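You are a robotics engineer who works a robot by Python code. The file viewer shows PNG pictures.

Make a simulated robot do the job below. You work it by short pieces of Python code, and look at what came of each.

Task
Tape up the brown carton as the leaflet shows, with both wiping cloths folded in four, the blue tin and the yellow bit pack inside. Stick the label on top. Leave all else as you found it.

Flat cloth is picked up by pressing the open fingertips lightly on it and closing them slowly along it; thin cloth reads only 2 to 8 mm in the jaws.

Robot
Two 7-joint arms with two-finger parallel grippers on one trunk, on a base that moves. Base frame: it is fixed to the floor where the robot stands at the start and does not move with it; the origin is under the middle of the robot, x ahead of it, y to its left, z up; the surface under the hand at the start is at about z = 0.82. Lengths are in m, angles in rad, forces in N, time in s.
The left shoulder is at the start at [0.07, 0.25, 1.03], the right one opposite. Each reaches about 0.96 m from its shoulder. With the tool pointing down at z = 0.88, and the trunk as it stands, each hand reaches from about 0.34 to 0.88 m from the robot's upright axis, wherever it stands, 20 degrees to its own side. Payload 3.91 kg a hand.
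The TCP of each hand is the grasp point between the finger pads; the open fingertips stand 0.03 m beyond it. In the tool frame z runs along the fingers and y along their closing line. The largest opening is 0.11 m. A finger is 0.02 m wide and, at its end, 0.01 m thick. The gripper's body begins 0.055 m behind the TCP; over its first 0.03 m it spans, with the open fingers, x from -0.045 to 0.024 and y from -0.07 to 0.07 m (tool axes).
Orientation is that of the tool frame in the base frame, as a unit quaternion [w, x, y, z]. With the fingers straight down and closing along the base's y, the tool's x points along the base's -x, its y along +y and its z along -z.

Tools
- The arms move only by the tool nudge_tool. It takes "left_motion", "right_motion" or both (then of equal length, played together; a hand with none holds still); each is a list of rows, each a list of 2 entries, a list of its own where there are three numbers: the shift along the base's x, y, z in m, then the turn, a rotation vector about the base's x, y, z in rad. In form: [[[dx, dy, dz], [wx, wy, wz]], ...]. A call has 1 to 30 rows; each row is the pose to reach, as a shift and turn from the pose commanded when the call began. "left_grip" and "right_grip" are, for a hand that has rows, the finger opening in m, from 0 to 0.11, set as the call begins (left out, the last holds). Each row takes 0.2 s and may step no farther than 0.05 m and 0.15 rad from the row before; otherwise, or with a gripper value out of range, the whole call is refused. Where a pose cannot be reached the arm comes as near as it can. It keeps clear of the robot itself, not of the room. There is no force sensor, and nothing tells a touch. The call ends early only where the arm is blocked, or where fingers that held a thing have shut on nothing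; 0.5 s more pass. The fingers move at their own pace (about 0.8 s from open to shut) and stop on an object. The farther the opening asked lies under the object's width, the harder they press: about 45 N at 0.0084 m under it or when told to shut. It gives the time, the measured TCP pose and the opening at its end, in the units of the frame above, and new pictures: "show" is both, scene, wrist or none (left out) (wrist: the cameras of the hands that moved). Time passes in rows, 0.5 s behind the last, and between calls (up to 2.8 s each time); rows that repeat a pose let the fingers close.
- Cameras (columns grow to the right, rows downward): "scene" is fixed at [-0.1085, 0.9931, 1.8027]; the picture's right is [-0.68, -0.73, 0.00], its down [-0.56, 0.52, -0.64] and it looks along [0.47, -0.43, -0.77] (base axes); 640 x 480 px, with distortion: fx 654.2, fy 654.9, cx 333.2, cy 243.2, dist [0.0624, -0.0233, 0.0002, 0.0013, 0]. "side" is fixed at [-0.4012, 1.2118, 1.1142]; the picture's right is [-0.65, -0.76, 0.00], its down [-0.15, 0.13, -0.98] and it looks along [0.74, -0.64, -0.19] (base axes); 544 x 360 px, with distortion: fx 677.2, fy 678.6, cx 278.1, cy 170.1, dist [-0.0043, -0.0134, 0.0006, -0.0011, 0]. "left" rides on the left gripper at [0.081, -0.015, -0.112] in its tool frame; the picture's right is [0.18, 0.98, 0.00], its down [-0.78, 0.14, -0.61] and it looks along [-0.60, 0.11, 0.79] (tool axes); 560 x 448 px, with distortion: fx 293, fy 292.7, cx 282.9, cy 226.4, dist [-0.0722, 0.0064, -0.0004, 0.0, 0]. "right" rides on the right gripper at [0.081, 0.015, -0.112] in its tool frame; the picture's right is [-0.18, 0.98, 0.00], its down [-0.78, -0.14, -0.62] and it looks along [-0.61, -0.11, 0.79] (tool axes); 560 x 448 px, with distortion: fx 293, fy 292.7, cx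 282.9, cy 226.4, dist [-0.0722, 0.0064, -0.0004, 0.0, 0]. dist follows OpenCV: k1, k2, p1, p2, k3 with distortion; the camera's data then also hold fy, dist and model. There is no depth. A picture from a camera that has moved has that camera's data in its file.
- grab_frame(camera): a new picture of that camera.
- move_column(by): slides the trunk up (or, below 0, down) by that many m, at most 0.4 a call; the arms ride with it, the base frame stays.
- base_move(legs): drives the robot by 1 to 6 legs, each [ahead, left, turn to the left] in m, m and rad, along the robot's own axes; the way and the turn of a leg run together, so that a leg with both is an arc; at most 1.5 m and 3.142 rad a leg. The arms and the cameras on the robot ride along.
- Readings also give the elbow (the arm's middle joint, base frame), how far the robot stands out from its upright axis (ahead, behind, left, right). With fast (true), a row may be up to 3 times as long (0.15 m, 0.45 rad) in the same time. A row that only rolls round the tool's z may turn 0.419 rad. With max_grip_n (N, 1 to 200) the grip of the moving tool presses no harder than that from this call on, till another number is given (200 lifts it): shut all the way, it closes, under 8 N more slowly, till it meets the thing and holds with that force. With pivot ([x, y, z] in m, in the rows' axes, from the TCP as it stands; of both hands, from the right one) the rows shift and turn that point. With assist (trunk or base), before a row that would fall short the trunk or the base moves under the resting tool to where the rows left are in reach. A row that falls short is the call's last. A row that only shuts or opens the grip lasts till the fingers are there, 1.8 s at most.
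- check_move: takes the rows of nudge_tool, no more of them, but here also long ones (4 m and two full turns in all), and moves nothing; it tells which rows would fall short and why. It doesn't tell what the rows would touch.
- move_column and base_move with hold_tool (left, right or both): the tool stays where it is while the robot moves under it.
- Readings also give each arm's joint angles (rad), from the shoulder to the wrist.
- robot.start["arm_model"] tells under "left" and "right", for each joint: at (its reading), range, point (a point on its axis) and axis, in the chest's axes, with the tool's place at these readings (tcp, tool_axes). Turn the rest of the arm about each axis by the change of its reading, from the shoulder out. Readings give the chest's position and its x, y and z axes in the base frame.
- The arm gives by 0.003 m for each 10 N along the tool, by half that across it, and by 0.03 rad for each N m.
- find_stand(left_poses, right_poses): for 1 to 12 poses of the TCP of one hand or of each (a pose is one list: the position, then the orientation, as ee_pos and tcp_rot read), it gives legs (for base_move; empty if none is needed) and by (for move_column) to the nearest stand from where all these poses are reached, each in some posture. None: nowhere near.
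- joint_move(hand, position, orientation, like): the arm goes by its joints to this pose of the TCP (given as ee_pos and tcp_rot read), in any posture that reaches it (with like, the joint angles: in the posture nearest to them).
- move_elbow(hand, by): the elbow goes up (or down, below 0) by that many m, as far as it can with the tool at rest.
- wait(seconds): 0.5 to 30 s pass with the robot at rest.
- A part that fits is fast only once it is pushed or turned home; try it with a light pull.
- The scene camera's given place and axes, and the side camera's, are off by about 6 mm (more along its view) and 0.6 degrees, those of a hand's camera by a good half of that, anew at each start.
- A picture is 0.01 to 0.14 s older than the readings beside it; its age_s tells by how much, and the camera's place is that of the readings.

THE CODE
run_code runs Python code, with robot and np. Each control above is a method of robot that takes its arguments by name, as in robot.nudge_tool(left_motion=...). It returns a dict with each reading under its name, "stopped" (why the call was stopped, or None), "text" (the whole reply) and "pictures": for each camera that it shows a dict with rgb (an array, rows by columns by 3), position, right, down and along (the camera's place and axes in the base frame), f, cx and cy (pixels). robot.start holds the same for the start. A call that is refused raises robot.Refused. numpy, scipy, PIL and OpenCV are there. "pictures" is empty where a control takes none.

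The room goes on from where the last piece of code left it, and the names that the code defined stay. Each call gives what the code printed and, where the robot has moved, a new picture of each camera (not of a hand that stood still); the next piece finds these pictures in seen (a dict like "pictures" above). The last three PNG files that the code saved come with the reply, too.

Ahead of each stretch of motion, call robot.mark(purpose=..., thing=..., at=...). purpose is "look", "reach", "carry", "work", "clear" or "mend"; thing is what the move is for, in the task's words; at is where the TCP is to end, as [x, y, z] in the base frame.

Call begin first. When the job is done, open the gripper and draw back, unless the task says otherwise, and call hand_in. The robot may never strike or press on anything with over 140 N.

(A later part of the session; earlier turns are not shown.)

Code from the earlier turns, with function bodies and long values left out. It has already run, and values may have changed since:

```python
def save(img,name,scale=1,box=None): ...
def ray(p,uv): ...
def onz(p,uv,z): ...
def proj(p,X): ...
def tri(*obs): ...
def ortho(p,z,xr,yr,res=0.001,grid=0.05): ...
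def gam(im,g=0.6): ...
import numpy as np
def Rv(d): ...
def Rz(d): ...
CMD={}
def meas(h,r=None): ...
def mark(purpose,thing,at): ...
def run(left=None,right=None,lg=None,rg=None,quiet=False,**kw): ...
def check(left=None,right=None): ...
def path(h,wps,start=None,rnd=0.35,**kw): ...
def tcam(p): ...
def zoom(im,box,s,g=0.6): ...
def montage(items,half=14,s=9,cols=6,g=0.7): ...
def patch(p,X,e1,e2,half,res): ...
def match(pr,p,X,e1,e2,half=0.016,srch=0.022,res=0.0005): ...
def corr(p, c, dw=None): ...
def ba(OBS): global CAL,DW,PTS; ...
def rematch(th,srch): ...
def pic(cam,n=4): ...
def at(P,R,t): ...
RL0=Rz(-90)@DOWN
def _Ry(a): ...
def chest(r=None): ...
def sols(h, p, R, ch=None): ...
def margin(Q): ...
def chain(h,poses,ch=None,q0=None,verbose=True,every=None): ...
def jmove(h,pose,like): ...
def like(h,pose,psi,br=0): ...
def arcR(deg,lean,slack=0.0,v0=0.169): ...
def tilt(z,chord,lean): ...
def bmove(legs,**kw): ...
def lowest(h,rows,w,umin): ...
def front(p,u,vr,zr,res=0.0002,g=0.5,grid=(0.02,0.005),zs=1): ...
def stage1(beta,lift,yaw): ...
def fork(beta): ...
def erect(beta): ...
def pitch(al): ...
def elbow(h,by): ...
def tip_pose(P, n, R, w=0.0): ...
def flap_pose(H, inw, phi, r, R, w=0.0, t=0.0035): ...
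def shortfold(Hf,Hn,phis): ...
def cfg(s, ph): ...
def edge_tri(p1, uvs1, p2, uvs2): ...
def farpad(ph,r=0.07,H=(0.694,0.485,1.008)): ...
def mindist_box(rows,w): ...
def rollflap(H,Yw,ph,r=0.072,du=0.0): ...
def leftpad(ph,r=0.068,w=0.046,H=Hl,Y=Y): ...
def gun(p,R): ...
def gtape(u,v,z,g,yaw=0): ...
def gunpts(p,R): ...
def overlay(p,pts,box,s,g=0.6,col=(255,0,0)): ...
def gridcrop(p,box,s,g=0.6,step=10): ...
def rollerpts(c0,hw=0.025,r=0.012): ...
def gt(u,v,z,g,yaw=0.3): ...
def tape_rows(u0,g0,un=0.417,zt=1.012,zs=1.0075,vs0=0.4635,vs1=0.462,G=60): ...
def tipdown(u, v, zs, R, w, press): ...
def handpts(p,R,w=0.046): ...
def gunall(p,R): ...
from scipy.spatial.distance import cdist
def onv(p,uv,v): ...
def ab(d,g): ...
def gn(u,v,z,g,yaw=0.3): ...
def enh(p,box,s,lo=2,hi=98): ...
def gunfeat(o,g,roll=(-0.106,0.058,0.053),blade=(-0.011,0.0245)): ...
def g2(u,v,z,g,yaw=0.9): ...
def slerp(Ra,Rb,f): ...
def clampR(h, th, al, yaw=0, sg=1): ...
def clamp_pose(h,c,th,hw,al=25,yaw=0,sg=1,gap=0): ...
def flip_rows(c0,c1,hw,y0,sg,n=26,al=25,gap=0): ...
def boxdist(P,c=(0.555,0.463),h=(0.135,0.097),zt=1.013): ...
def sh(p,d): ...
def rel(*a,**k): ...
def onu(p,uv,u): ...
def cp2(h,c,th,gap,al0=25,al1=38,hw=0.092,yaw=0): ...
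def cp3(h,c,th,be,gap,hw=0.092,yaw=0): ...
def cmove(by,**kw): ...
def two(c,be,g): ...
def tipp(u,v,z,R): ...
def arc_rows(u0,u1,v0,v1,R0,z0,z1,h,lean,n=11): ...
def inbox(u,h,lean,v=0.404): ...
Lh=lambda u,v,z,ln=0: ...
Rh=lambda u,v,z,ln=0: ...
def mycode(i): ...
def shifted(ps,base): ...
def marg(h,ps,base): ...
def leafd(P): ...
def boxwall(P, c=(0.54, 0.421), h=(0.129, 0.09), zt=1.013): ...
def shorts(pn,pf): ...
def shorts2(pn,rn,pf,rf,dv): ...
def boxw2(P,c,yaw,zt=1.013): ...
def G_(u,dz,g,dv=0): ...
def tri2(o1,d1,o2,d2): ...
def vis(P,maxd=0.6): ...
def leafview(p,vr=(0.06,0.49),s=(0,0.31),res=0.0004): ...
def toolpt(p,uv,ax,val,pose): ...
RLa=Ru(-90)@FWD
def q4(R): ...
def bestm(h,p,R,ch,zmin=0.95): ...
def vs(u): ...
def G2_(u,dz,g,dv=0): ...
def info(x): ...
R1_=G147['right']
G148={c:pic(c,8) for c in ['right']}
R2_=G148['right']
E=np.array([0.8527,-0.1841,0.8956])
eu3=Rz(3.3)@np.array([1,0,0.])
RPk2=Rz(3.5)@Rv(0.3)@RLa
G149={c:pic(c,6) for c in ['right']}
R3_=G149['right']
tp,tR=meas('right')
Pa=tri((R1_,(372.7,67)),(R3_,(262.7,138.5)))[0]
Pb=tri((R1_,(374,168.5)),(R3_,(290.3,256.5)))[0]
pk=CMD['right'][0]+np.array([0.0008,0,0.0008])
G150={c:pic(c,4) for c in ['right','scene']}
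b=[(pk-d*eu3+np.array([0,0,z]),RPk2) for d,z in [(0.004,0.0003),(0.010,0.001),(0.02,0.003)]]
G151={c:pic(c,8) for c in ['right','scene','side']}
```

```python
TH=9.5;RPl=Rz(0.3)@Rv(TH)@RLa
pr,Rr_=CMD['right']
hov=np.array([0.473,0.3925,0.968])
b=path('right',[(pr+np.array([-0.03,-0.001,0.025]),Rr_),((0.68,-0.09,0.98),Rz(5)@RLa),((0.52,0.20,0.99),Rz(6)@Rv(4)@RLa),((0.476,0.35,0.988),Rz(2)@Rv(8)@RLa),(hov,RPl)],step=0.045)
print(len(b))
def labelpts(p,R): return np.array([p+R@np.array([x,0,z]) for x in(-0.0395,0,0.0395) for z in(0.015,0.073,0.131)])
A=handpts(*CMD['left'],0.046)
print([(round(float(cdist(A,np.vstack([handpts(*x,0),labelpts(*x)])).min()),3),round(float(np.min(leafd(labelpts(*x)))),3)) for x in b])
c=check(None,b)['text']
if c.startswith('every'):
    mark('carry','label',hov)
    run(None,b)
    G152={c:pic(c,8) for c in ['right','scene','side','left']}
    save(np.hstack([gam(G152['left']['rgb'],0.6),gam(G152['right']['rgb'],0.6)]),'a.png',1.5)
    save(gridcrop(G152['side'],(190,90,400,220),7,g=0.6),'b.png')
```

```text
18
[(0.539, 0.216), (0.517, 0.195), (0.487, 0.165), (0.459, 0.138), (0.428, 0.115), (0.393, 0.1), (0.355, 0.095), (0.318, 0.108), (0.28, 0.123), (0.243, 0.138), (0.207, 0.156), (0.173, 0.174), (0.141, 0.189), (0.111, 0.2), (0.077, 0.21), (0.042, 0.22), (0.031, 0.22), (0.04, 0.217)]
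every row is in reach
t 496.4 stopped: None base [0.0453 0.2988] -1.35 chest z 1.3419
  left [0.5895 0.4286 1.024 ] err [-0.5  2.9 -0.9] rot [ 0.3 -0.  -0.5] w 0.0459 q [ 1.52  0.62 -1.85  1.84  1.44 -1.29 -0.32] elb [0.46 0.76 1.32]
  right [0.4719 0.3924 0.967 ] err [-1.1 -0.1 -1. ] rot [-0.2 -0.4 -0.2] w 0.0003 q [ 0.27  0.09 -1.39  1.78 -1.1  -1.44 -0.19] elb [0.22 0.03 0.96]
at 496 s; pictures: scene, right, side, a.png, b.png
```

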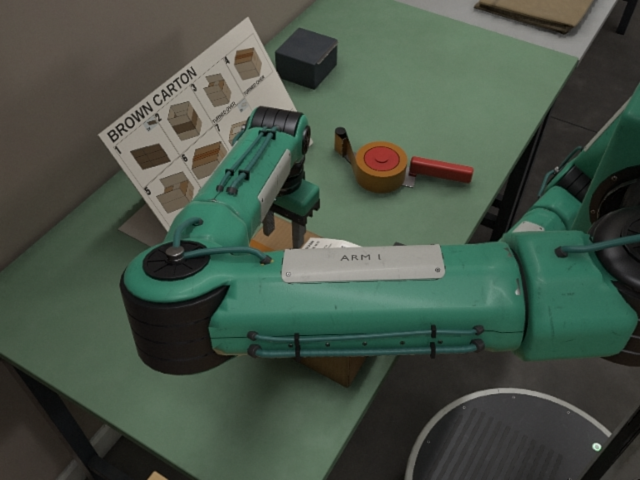

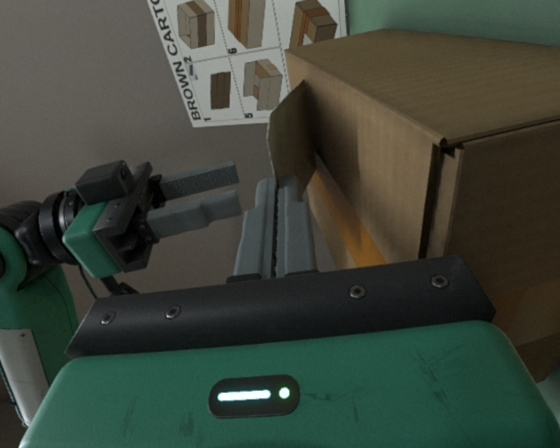

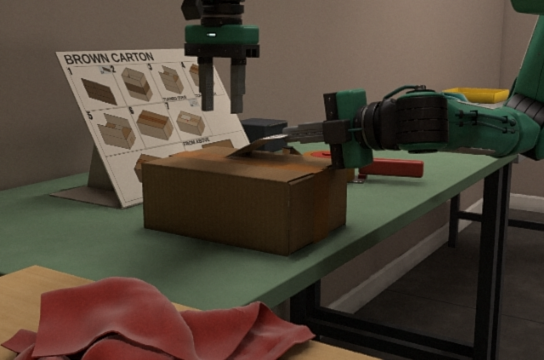

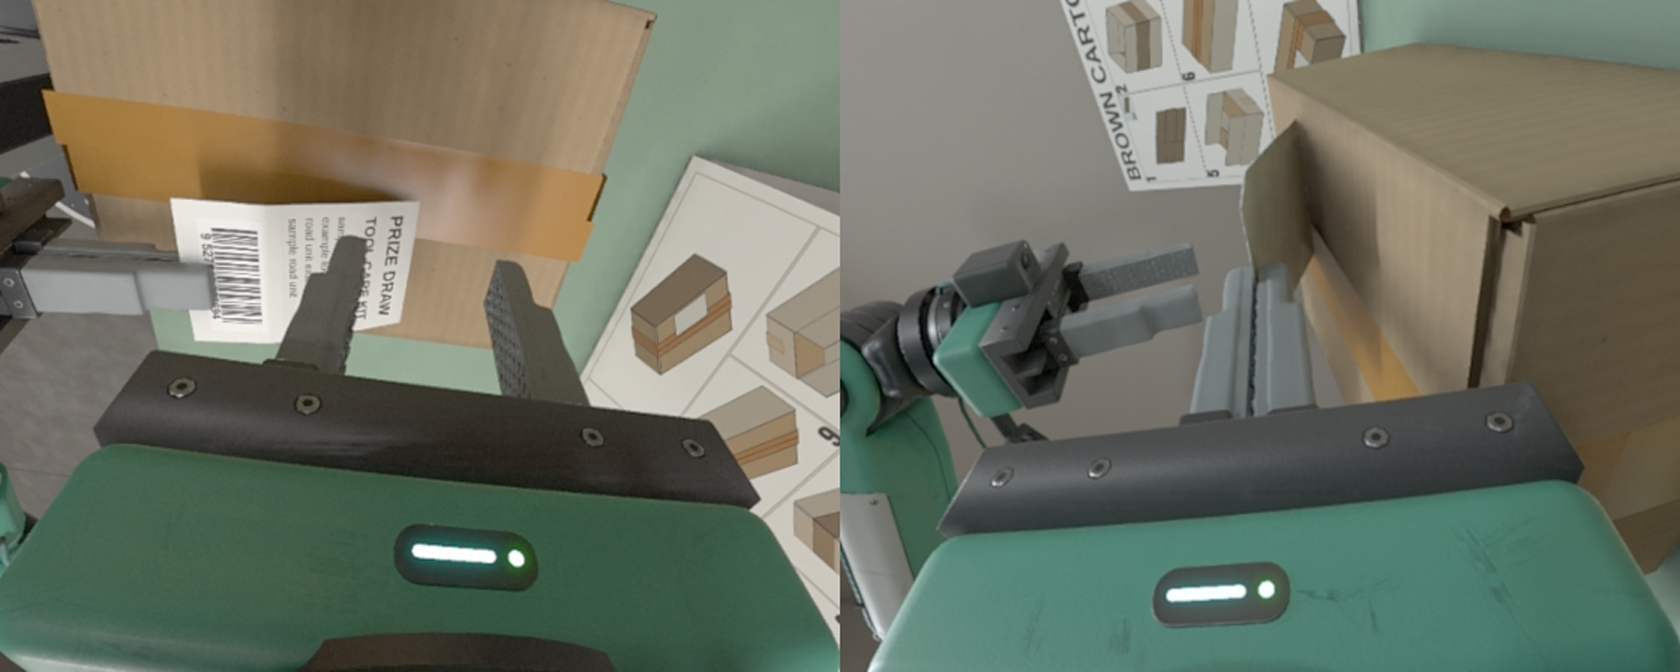

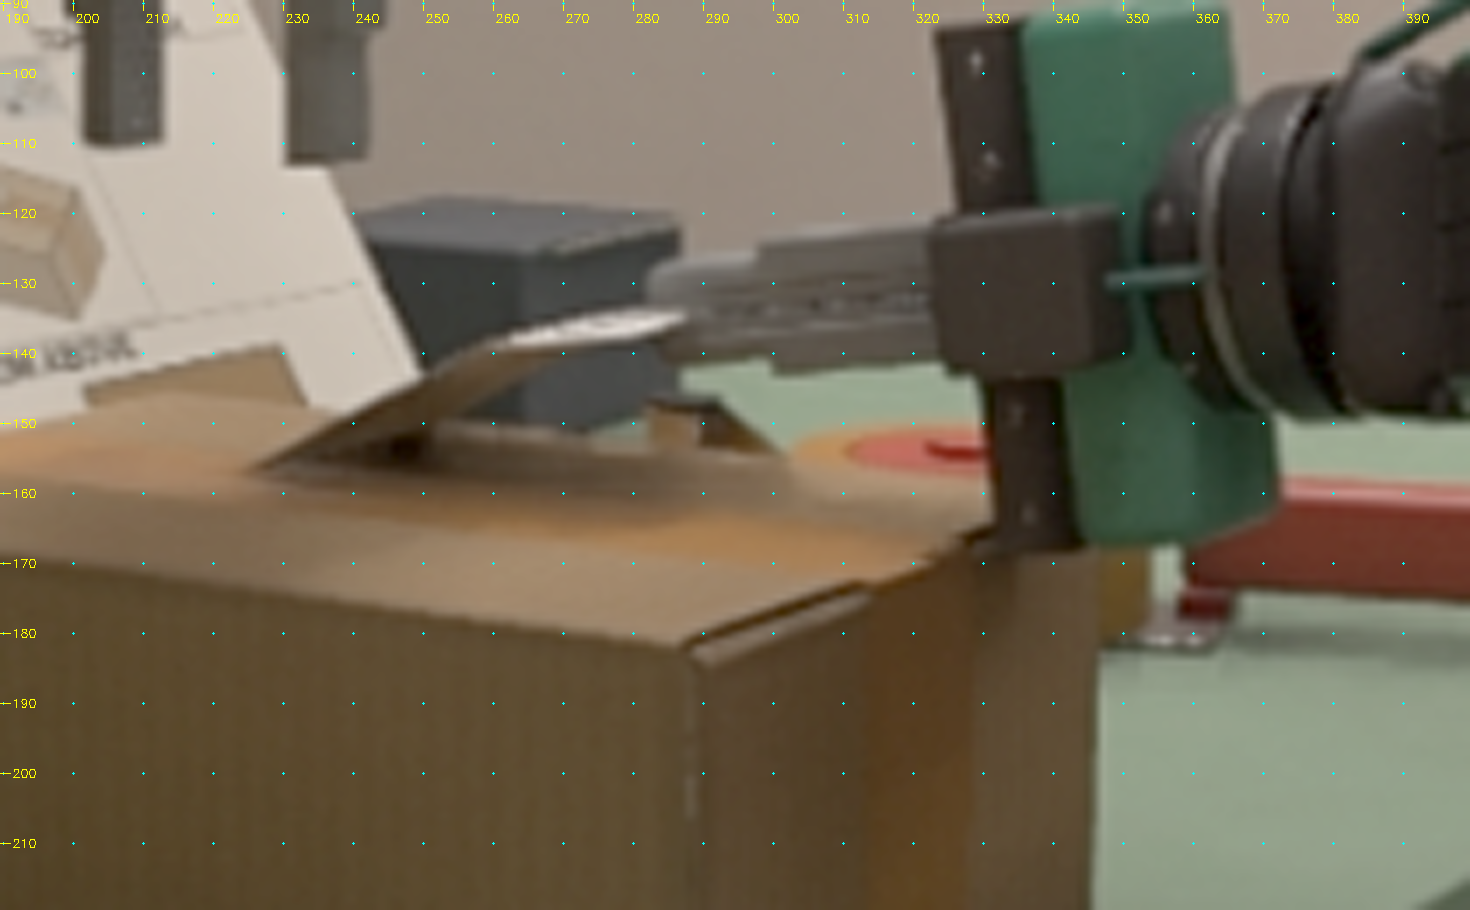

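```python
g=G152;L,Rr,S=g['left'],g['right'],g['side']
save(gridcrop(L,(100,115,300,245),7,g=0.7),'a.png')
save(gridcrop(Rr,(250,30,470,200),6,g=0.55),'b.png')
tp,tR=meas('right')
def toolray(p,uv,ax,val,pose):
    o,d=ray(p,uv);o=pose[1].T@(o-pose[0]);d=pose[1].T@d;return o+d*(val-o[ax])/d[ax]
for nm,uv in [('crease R',(271,115)),('far R',(304.5,80.5))]:
    q=toolray(Rr,uv,0,0.0385,(tp,tR));print(nm,q.round(4),(tp+tR@q).round(4))
print('carton R corners',[onz(Rr,uv,0.922).round(4) for uv in [(286,50),(443,138)]])
print('far-left corner',tri((L,(279,134.5)),(S,(225.3,156.7))),'crease-left',tri((L,(177,137)),(S,(261,139))))
print('tape R edge (left frame)',[onz(L,uv,0.9225).round(4) for uv in [(52,129),(387,175)]],'tape L edge',[onz(L,uv,0.9225).round(4) for uv in [(29,59),(403,116.5)]])
```

```text
crease R [0.0385 0.0021 0.0423] [0.5134 0.354  0.9584]
far R [0.0385 0.0235 0.1098] [0.5767 0.3539 0.9267]
carton R corners [array([0.673 , 0.3431, 0.922 ]), array([0.425 , 0.3431, 0.922 ])]
far-left corner (array([0.5876, 0.4299, 0.9253]), [0.0019, 0.0019]) crease-left (array([0.5215, 0.4298, 0.9585]), [0.0005, 0.0005])
tape R edge (left frame) [array([0.4133, 0.4063, 0.9225]), array([0.6798, 0.4089, 0.9225])] tape L edge [array([0.4104, 0.4556, 0.9225]), array([0.6734, 0.4569, 0.9225])]
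at 496 s; pictures: a.png, b.png
```

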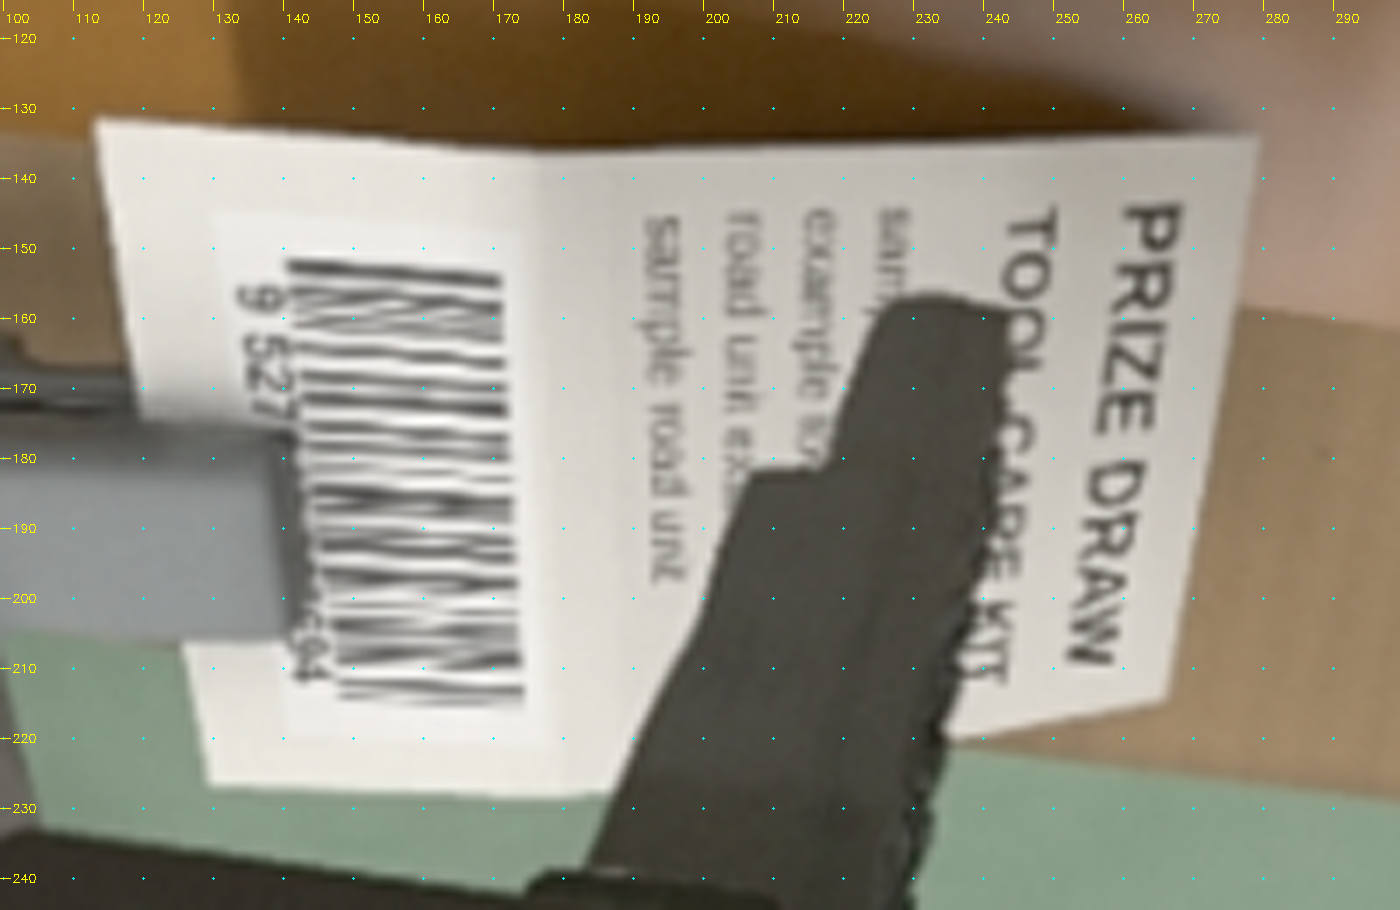

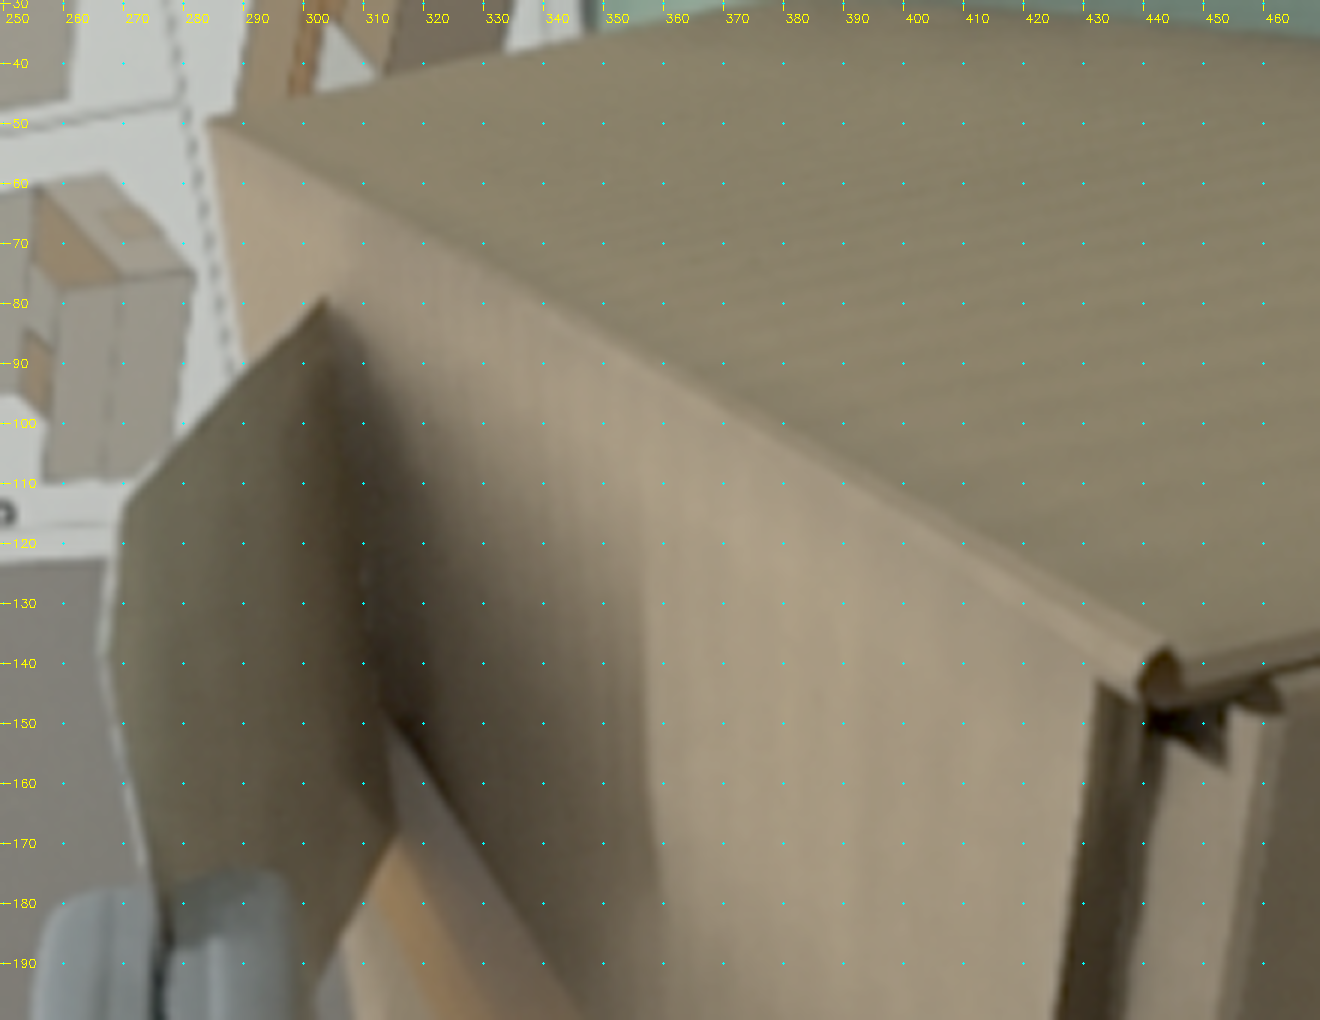

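```python
for z in (0.9225,0.925,0.928): 
    a_,b_=onz(L,(279,134.2),z),onz(L,(266,214.3),z);print(z,a_.round(4),b_.round(4),np.linalg.norm(a_-b_).round(4))
for v in (0.426,0.428,0.430):
    P=[onv(L,uv,v) for uv in [(113,131.3),(177,136.3),(279,134.2)]];print(v,np.round(P,4).tolist(),np.linalg.norm(P[1]-P[0]).round(4),np.linalg.norm(P[2]-P[1]).round(4))
for z in (0.955,0.96,0.965):
    a_,b_=onz(L,(113,131.3),z),onz(L,(129.3,227),z);print(z,a_.round(4),b_.round(4),np.linalg.norm(a_-b_).round(4))
print('carton right edge',[onz(L,uv,0.921).round(4) for uv in [(240,221.3),(295,228.3)]])
for x in (0.0385,0.0395,0.041):
    print(x,[toolray(Rr,uv,0,x,(tp,tR)).round(4).tolist() for uv in [(266.5,139),(270,113.5),(303.5,79)]])
```

```text
0.9225 [0.5863 0.4278 0.9225] [0.5866 0.3526 0.9225] 0.0752
0.925 [0.5862 0.4287 0.925 ] [0.5864 0.3544 0.925 ] 0.0743
0.928 [0.586  0.4298 0.928 ] [0.5863 0.3566 0.928 ] 0.0733
0.426 [[0.4791, 0.426, 0.9557], [0.5185, 0.426, 0.9497], [0.5866, 0.426, 0.9178]] 0.0398 0.0752
0.428 [[0.4814, 0.428, 0.9601], [0.5199, 0.428, 0.9543], [0.5863, 0.428, 0.9231]] 0.0389 0.0734
0.43 [[0.4838, 0.43, 0.9645], [0.5212, 0.43, 0.9588], [0.586, 0.43, 0.9284]] 0.0379 0.0715
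0.955 [0.4788 0.4257 0.955 ] [0.4777 0.3458 0.955 ] 0.0799
0.96 [0.4814 0.428  0.96  ] [0.4804 0.3503 0.96  ] 0.0777
0.965 [0.484  0.4302 0.965 ] [0.4831 0.3548 0.965 ] 0.0755
carton right edge [array([0.564 , 0.3396, 0.921 ]), array([0.6158, 0.3398, 0.921 ])]
0.0385 [[0.0385, 0.0014, 0.0092], [0.0385, 0.0015, 0.0453], [0.0385, 0.0231, 0.1154]]
0.0395 [[0.0395, 0.0017, 0.0064], [0.0395, 0.0018, 0.0417], [0.0395, 0.0229, 0.1102]]
0.041 [[0.041, 0.0022, 0.0024], [0.041, 0.0023, 0.0364], [0.041, 0.0227, 0.1025]]
at 496 s; pictures: none, as the robot has not moved
```

```python
ZR=0.9228;VL=0.3885
def labrow(h,th,cu=None,v=VL):
    R=Rz(0.0)@Rv(th)@RLa
    u=0.603-np.sqrt(0.0725**2-h*h) if cu is None else cu
    return (np.array([u,v,ZR+h+0.0008])-0.051*R[:,2],R)
b=[labrow(0.041,10,0.531,0.3905),labrow(0.039,10.5,0.538),labrow(0.032,13),labrow(0.023,18),labrow(0.014,24),labrow(0.007,30),labrow(0.003,34),labrow(0.002,35)]
pl0,Rl0=CMD['left']
lh=np.array([0.568,0.385,0.972])
a=[(pl0+(lh-pl0)*np.array([f,f,f*f]),RL0) for f in np.arange(1,9)/8]
print([p.round(4).tolist() for p,_ in b])
print([round(float(cdist(handpts(*x,0.03),handpts(*y,0)).min()),3) for x,y in zip(a,b)])
c=check(a,b)['text']
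if c.startswith('every'):
    mark('carry','label',b[-1][0])
    run(a,b,lg=0.03)
    G153={c:pic(c,8) for c in ['right','scene','side','left']}
    save(np.hstack([gam(G153['left']['rgb'],0.6),gam(G153['right']['rgb'],0.6)]),'a.png',1.5)
    save(gridcrop(G153['side'],(190,90,400,220),7,g=0.6),'b.png')
    save(gam(ortho(G153['left'],0.9228,(0.40,0.70),(0.32,0.48),0.0003),0.7),'c.png')
```

```text
[[0.4808, 0.3905, 0.9735], [0.4879, 0.3885, 0.9719], [0.4883, 0.3885, 0.9671], [0.4857, 0.3885, 0.9624], [0.4853, 0.3885, 0.9583], [0.4867, 0.3885, 0.9561], [0.4883, 0.3885, 0.9551], [0.4888, 0.3885, 0.9549]]
[0.051, 0.041, 0.038, 0.038, 0.037, 0.031, 0.023, 0.02]
every row is in reach
t 499.2 stopped: None base [0.0453 0.2988] -1.35 chest z 1.3418
  left [0.5677 0.3863 0.971 ] err [-0.3  1.3 -1. ] rot [ 0.2 -0.1 -0.5] w 0.03 q [ 1.43  0.52 -1.87  1.81  1.35 -1.25 -0.21] elb [0.47 0.72 1.29]
  right [0.4876 0.3885 0.9542] err [-1.1 -0.  -0.7] rot [-0.3 -0.4 -0.3] w 0.0003 q [ 0.26  0.03 -1.21  1.86 -0.65 -1.53 -0.46] elb [0.22 0.05 0.96]
at 499 s; pictures: scene, right, left, side, a.png, b.png, c.png
```

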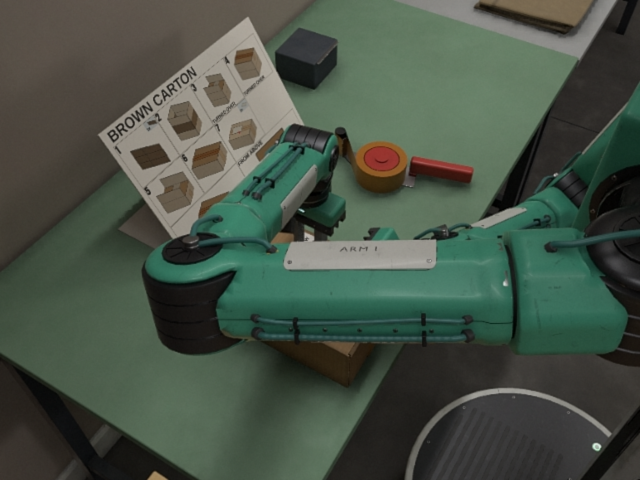

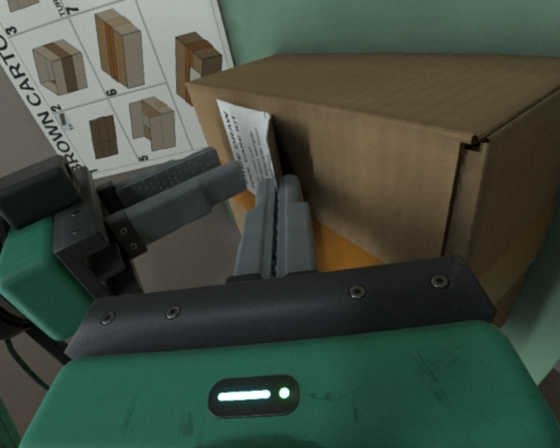

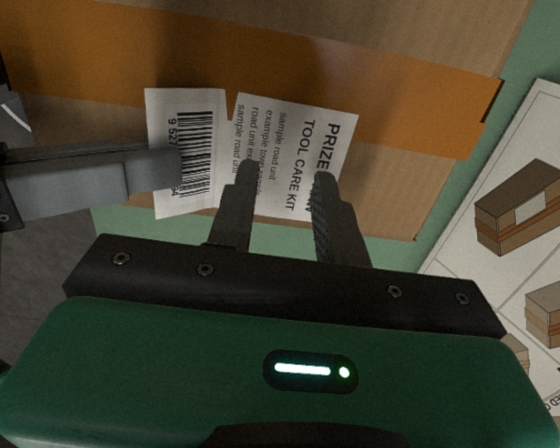

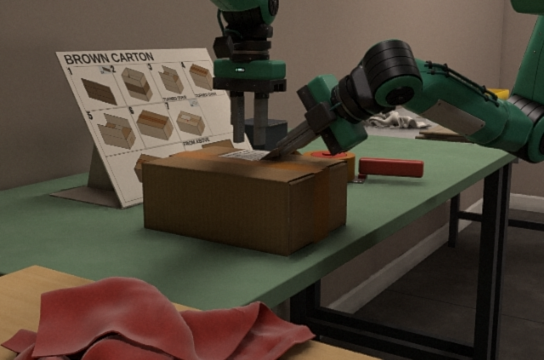

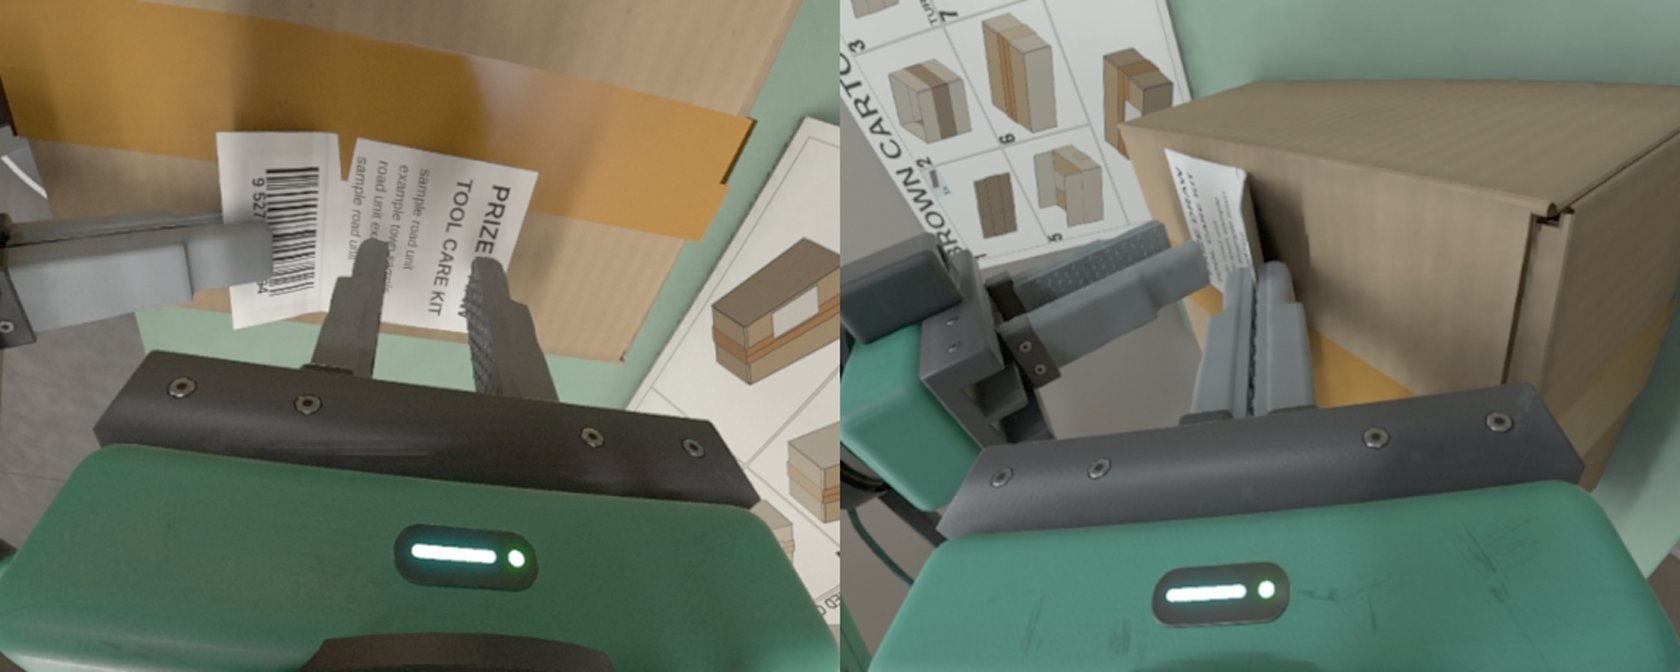

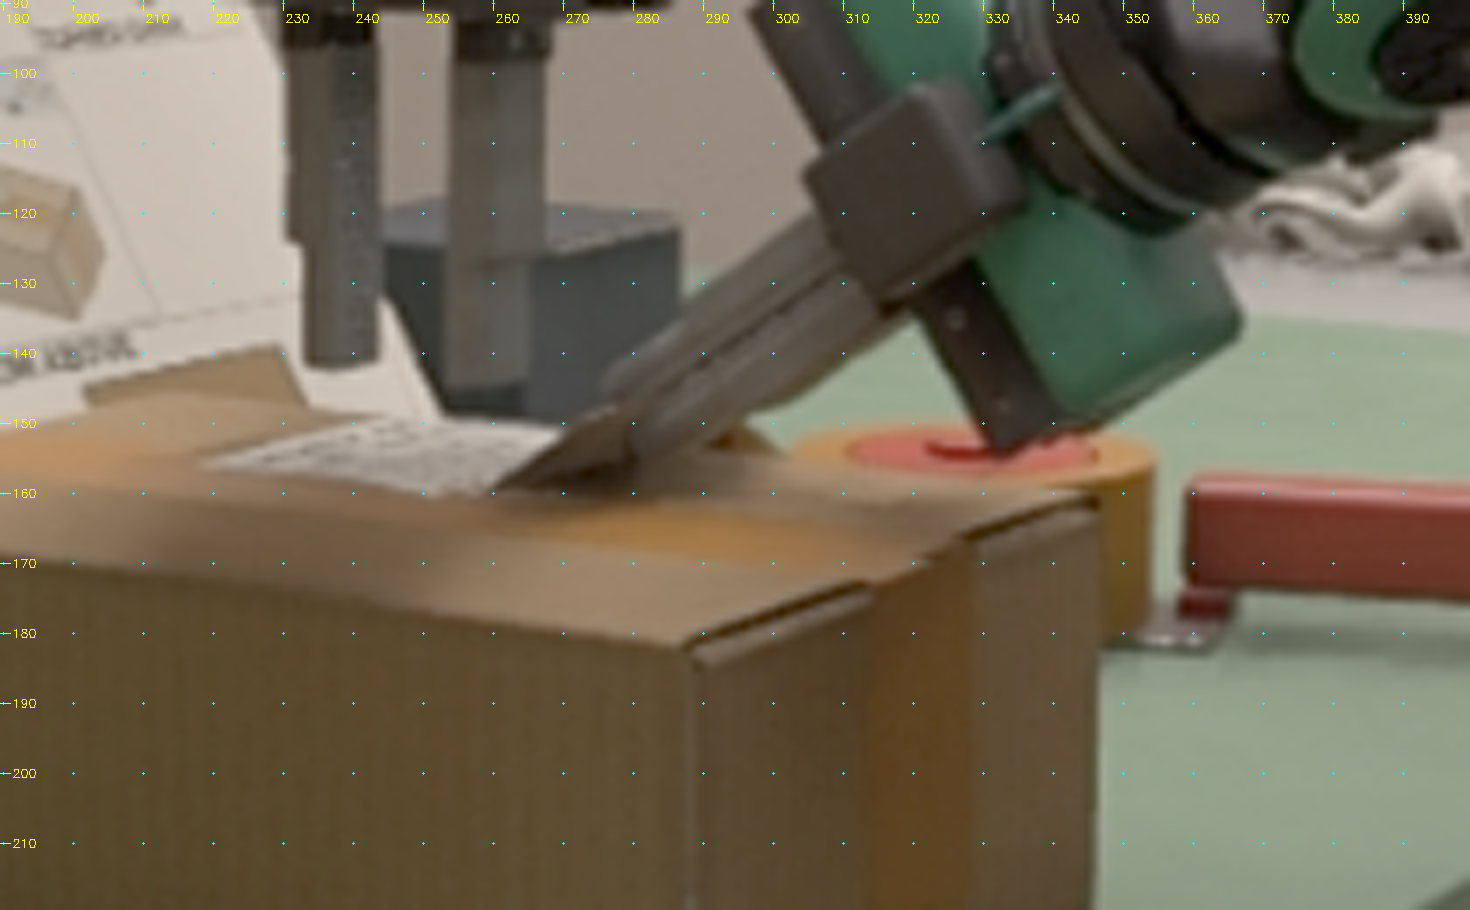

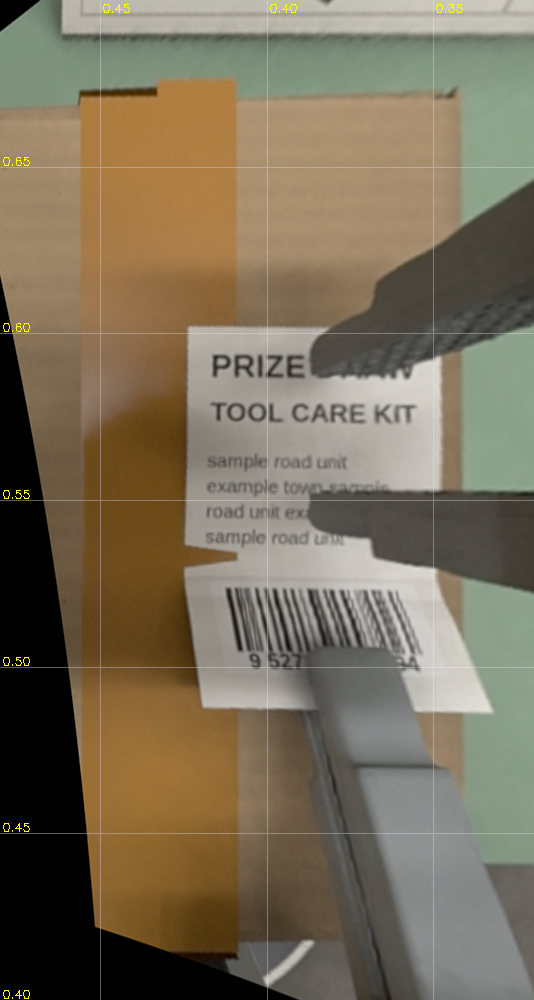

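```python
a=[(np.array([0.567,0.384,z]),RL0) for z in (0.960,0.954,0.950,0.9475)]
mark('work','label',a[-1][0])
run(a,None)
G154={c:pic(c,8) for c in ['right','left']}
save(np.hstack([gam(G154['left']['rgb'],0.6),gam(G154['right']['rgb'],0.6)]),'a.png',1.5)
```

```text
t 500.2 stopped: None base [0.0453 0.2988] -1.35 chest z 1.3416
  left [0.5664 0.3856 0.9531] err [-0.6  1.6  5.6] rot [ 0.1  0.1 -0.6] w 0.03 q [ 1.41  0.51 -1.9   1.79  1.33 -1.21 -0.21] elb [0.48 0.72 1.28]
  right [0.4875 0.3885 0.9539] err [-1.2 -0.  -1. ] rot [-0.4 -0.5 -0.2] w 0.0003 q [ 0.26  0.03 -1.2   1.86 -0.64 -1.53 -0.46] elb [0.22 0.05 0.96]
at 500 s; pictures: scene, left, side, a.png
```

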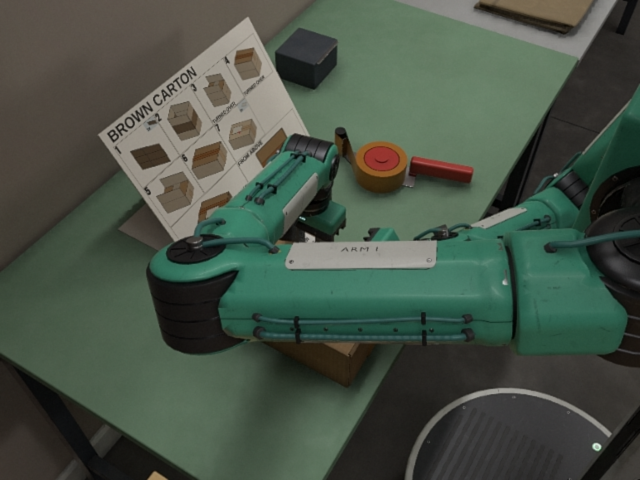

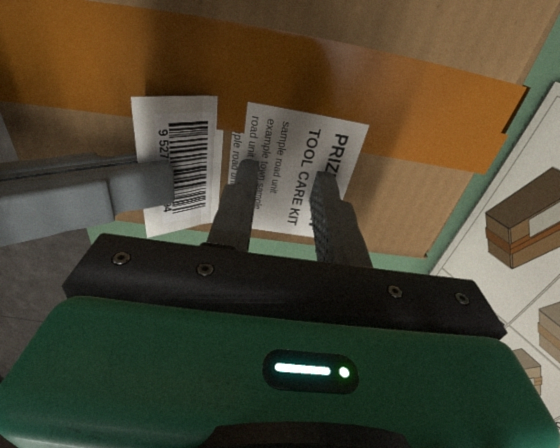

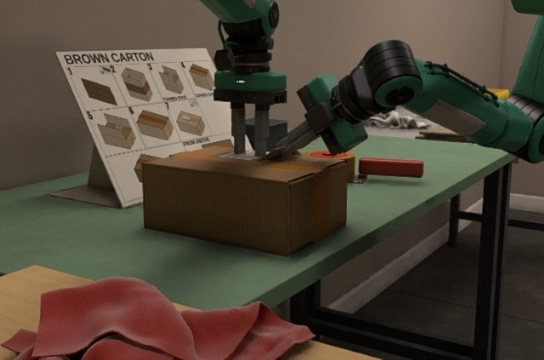

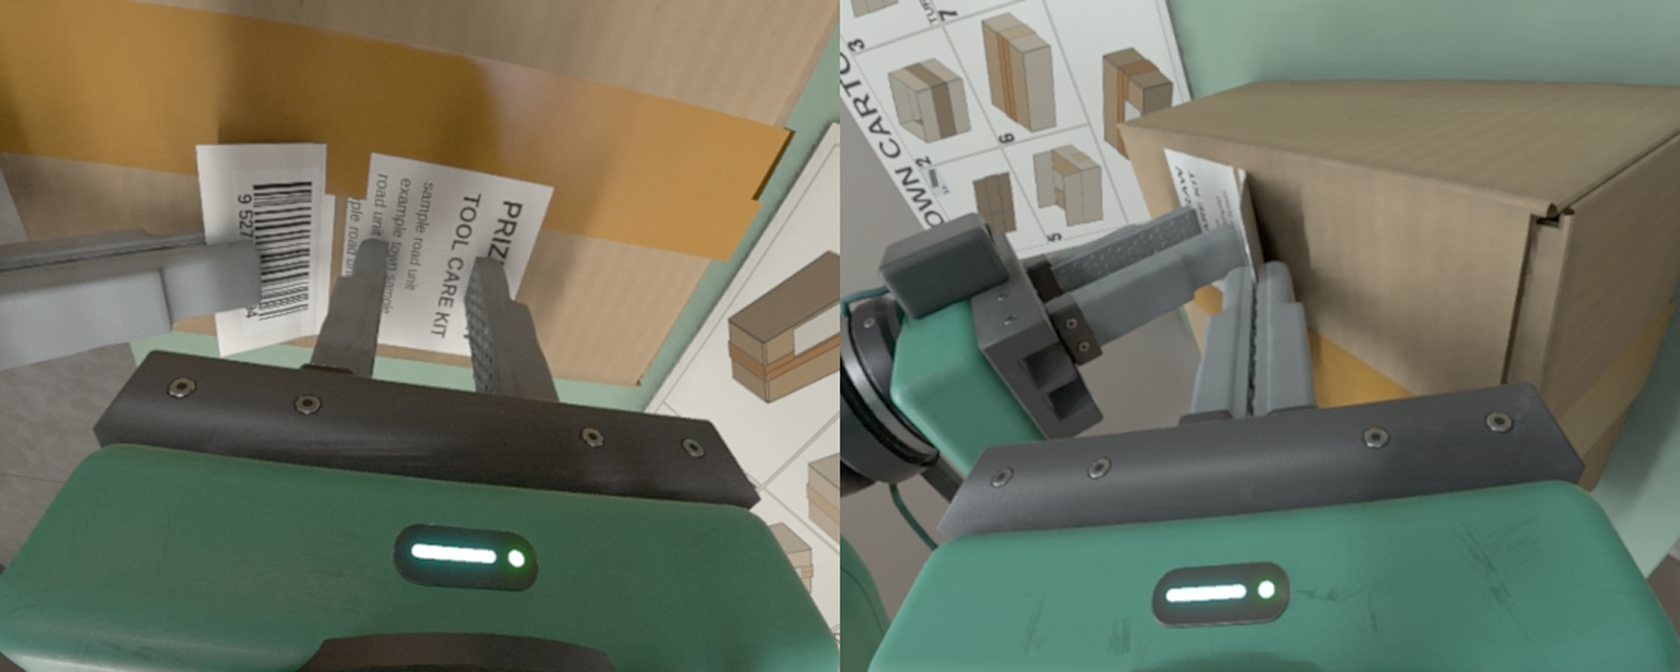

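```python
pr,Rr_=CMD['right'];zz=Rr_[:,2]
b=[(pr-0.008*zz+[0,0,0.001],Rr_),(pr-0.025*zz+[0,0,0.001],Rr_),(pr-0.05*zz+[0,-0.004,0.002],Rr_),(pr-0.065*zz+[0,-0.035,0.008],Rr_),(pr-0.07*zz+[0,-0.08,0.012],Rr_),(pr-0.07*zz+[0,-0.125,0.014],Rr_),(pr-0.07*zz+[0,-0.15,0.014],Rr_)]
c=check(None,b)['text']
if c.startswith('every'):
    mark('clear','label',b[-1][0])
    run(None,[(pr+[0,0,0.001],Rr_)],rg=0.0125,quiet=True)
    run(None,b)
    G155={c:pic(c,8) for c in ['right','left','side']}
    save(np.hstack([gam(G155['left']['rgb'],0.6),gam(G155['right']['rgb'],0.6)]),'a.png',1.5)
    save(gridcrop(G155['side'],(190,120,360,200),8,g=0.6),'b.png')
```

```text
every row is in reach
t 503.0 stopped: None base [0.0453 0.2989] -1.35 chest z 1.3422
  left [0.5665 0.3855 0.9531] err [-0.5  1.5  5.6] rot [ 0.1  0.2 -0.6] w 0.03 q [ 1.41  0.51 -1.9   1.78  1.34 -1.21 -0.22] elb [0.48 0.72 1.28]
  right [0.4303 0.2382 1.0087] err [-1.2 -0.3 -0.3] rot [-0.3 -0.4 -0.2] w 0.0123 q [ 0.16  0.38 -1.14  2.34 -0.58 -1.62 -0.53] elb [ 0.17 -0.09  0.97]
at 503 s; pictures: scene, right, side, a.png, b.png
```

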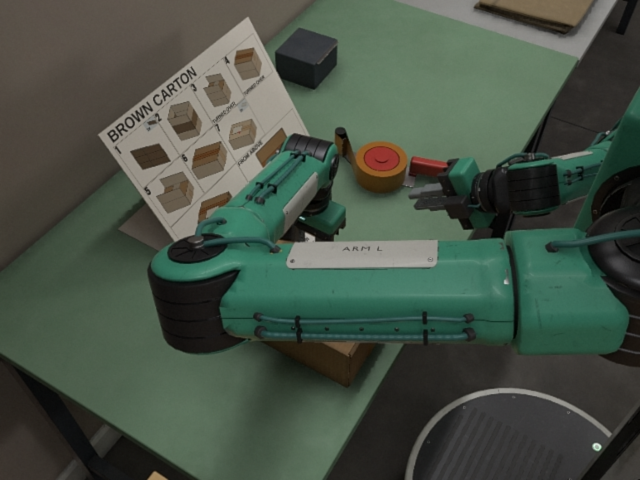

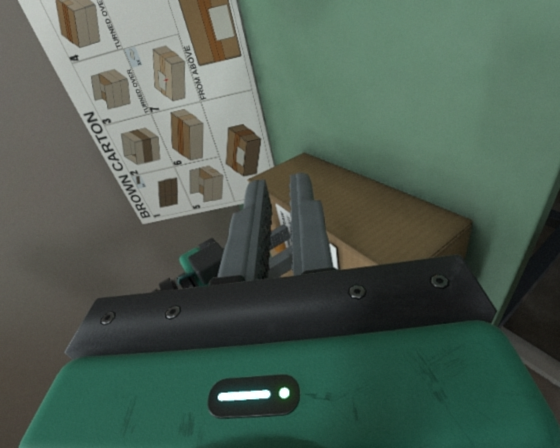

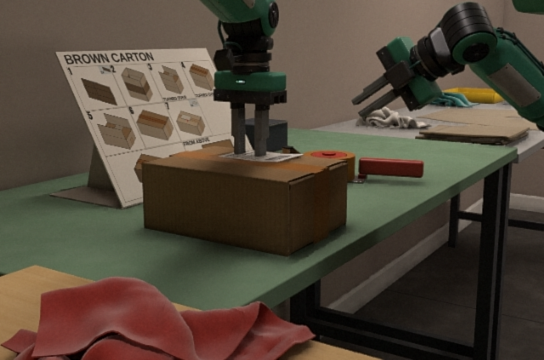

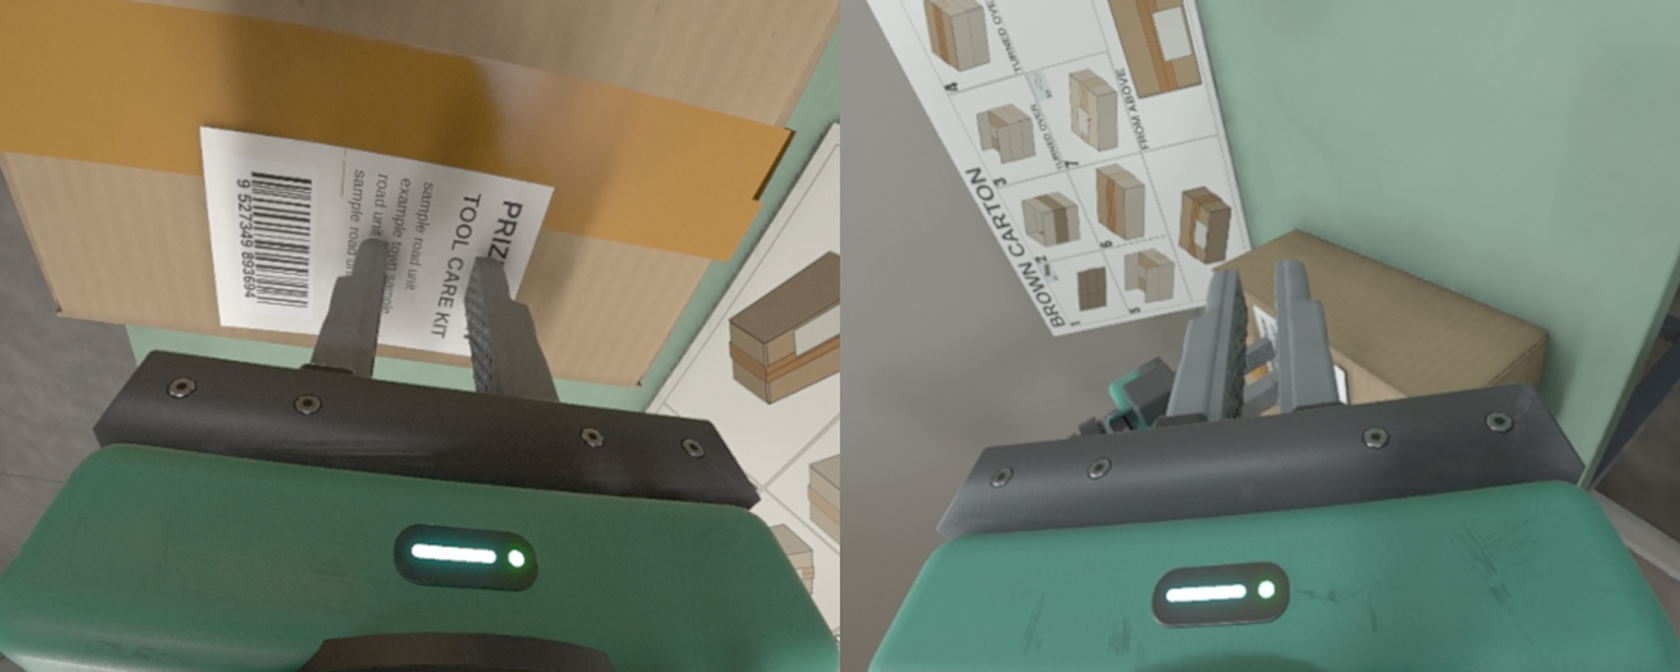

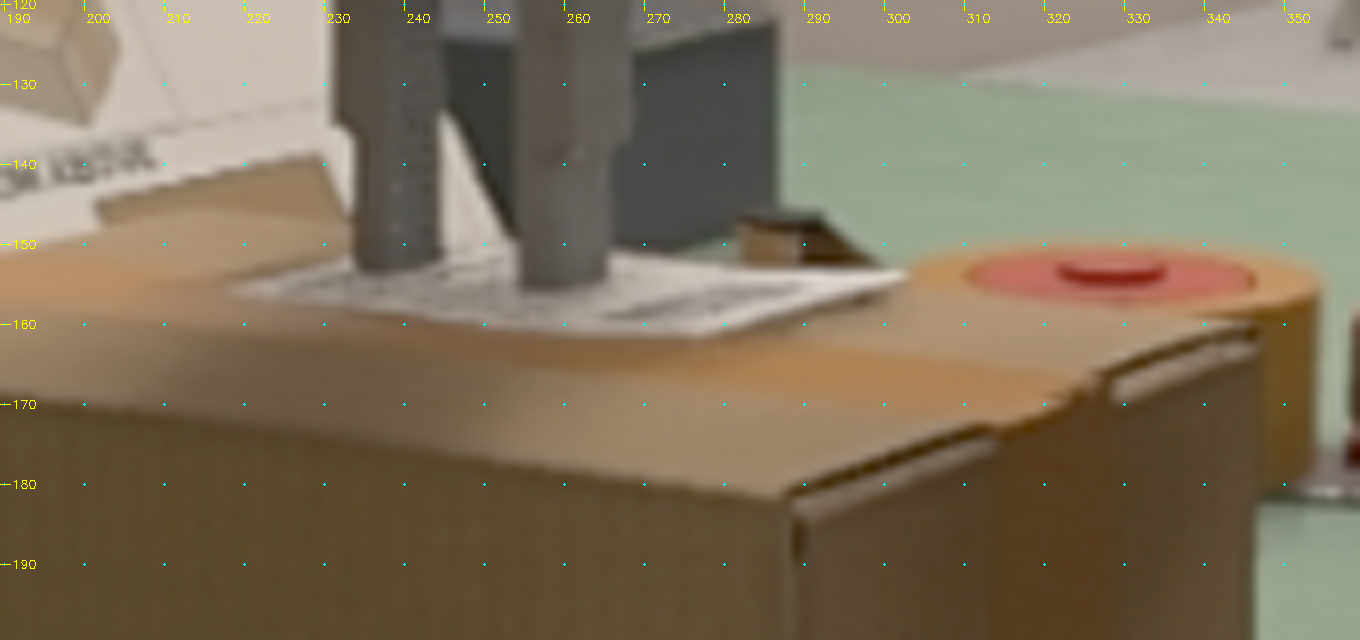

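```python
a=[(np.array(p),RL0) for p in [(0.567,0.384,0.956),(0.562,0.384,0.965),(0.545,0.384,0.969),(0.531,0.384,0.965),(0.528,0.384,0.957),(0.528,0.384,0.951),(0.528,0.384,0.947),(0.528,0.384,0.947)]]
mark('work','label',a[-1][0])
run(a,None)
G156={c:pic(c,8) for c in ['right','left','side']}
save(gam(G156['left']['rgb'],0.6),'a.png',2)
save(gridcrop(G156['side'],(190,120,360,200),8,g=0.6),'b.png')
```

```text
t 504.7 stopped: None base [0.0453 0.2989] -1.35 chest z 1.3425
  left [0.5273 0.3848 0.953 ] err [-0.7  0.8  6. ] rot [ 0.1  0.1 -0.5] w 0.03 q [ 1.4   0.53 -1.91  1.9   1.28 -1.23 -0.12] elb [0.47 0.73 1.27]
  right [0.4299 0.2383 1.0088] err [-1.5 -0.2 -0.2] rot [-0.4 -0.5 -0.2] w 0.0123 q [ 0.15  0.38 -1.15  2.34 -0.59 -1.62 -0.53] elb [ 0.17 -0.09  0.97]
at 505 s; pictures: scene, left, side, a.png, b.png
```

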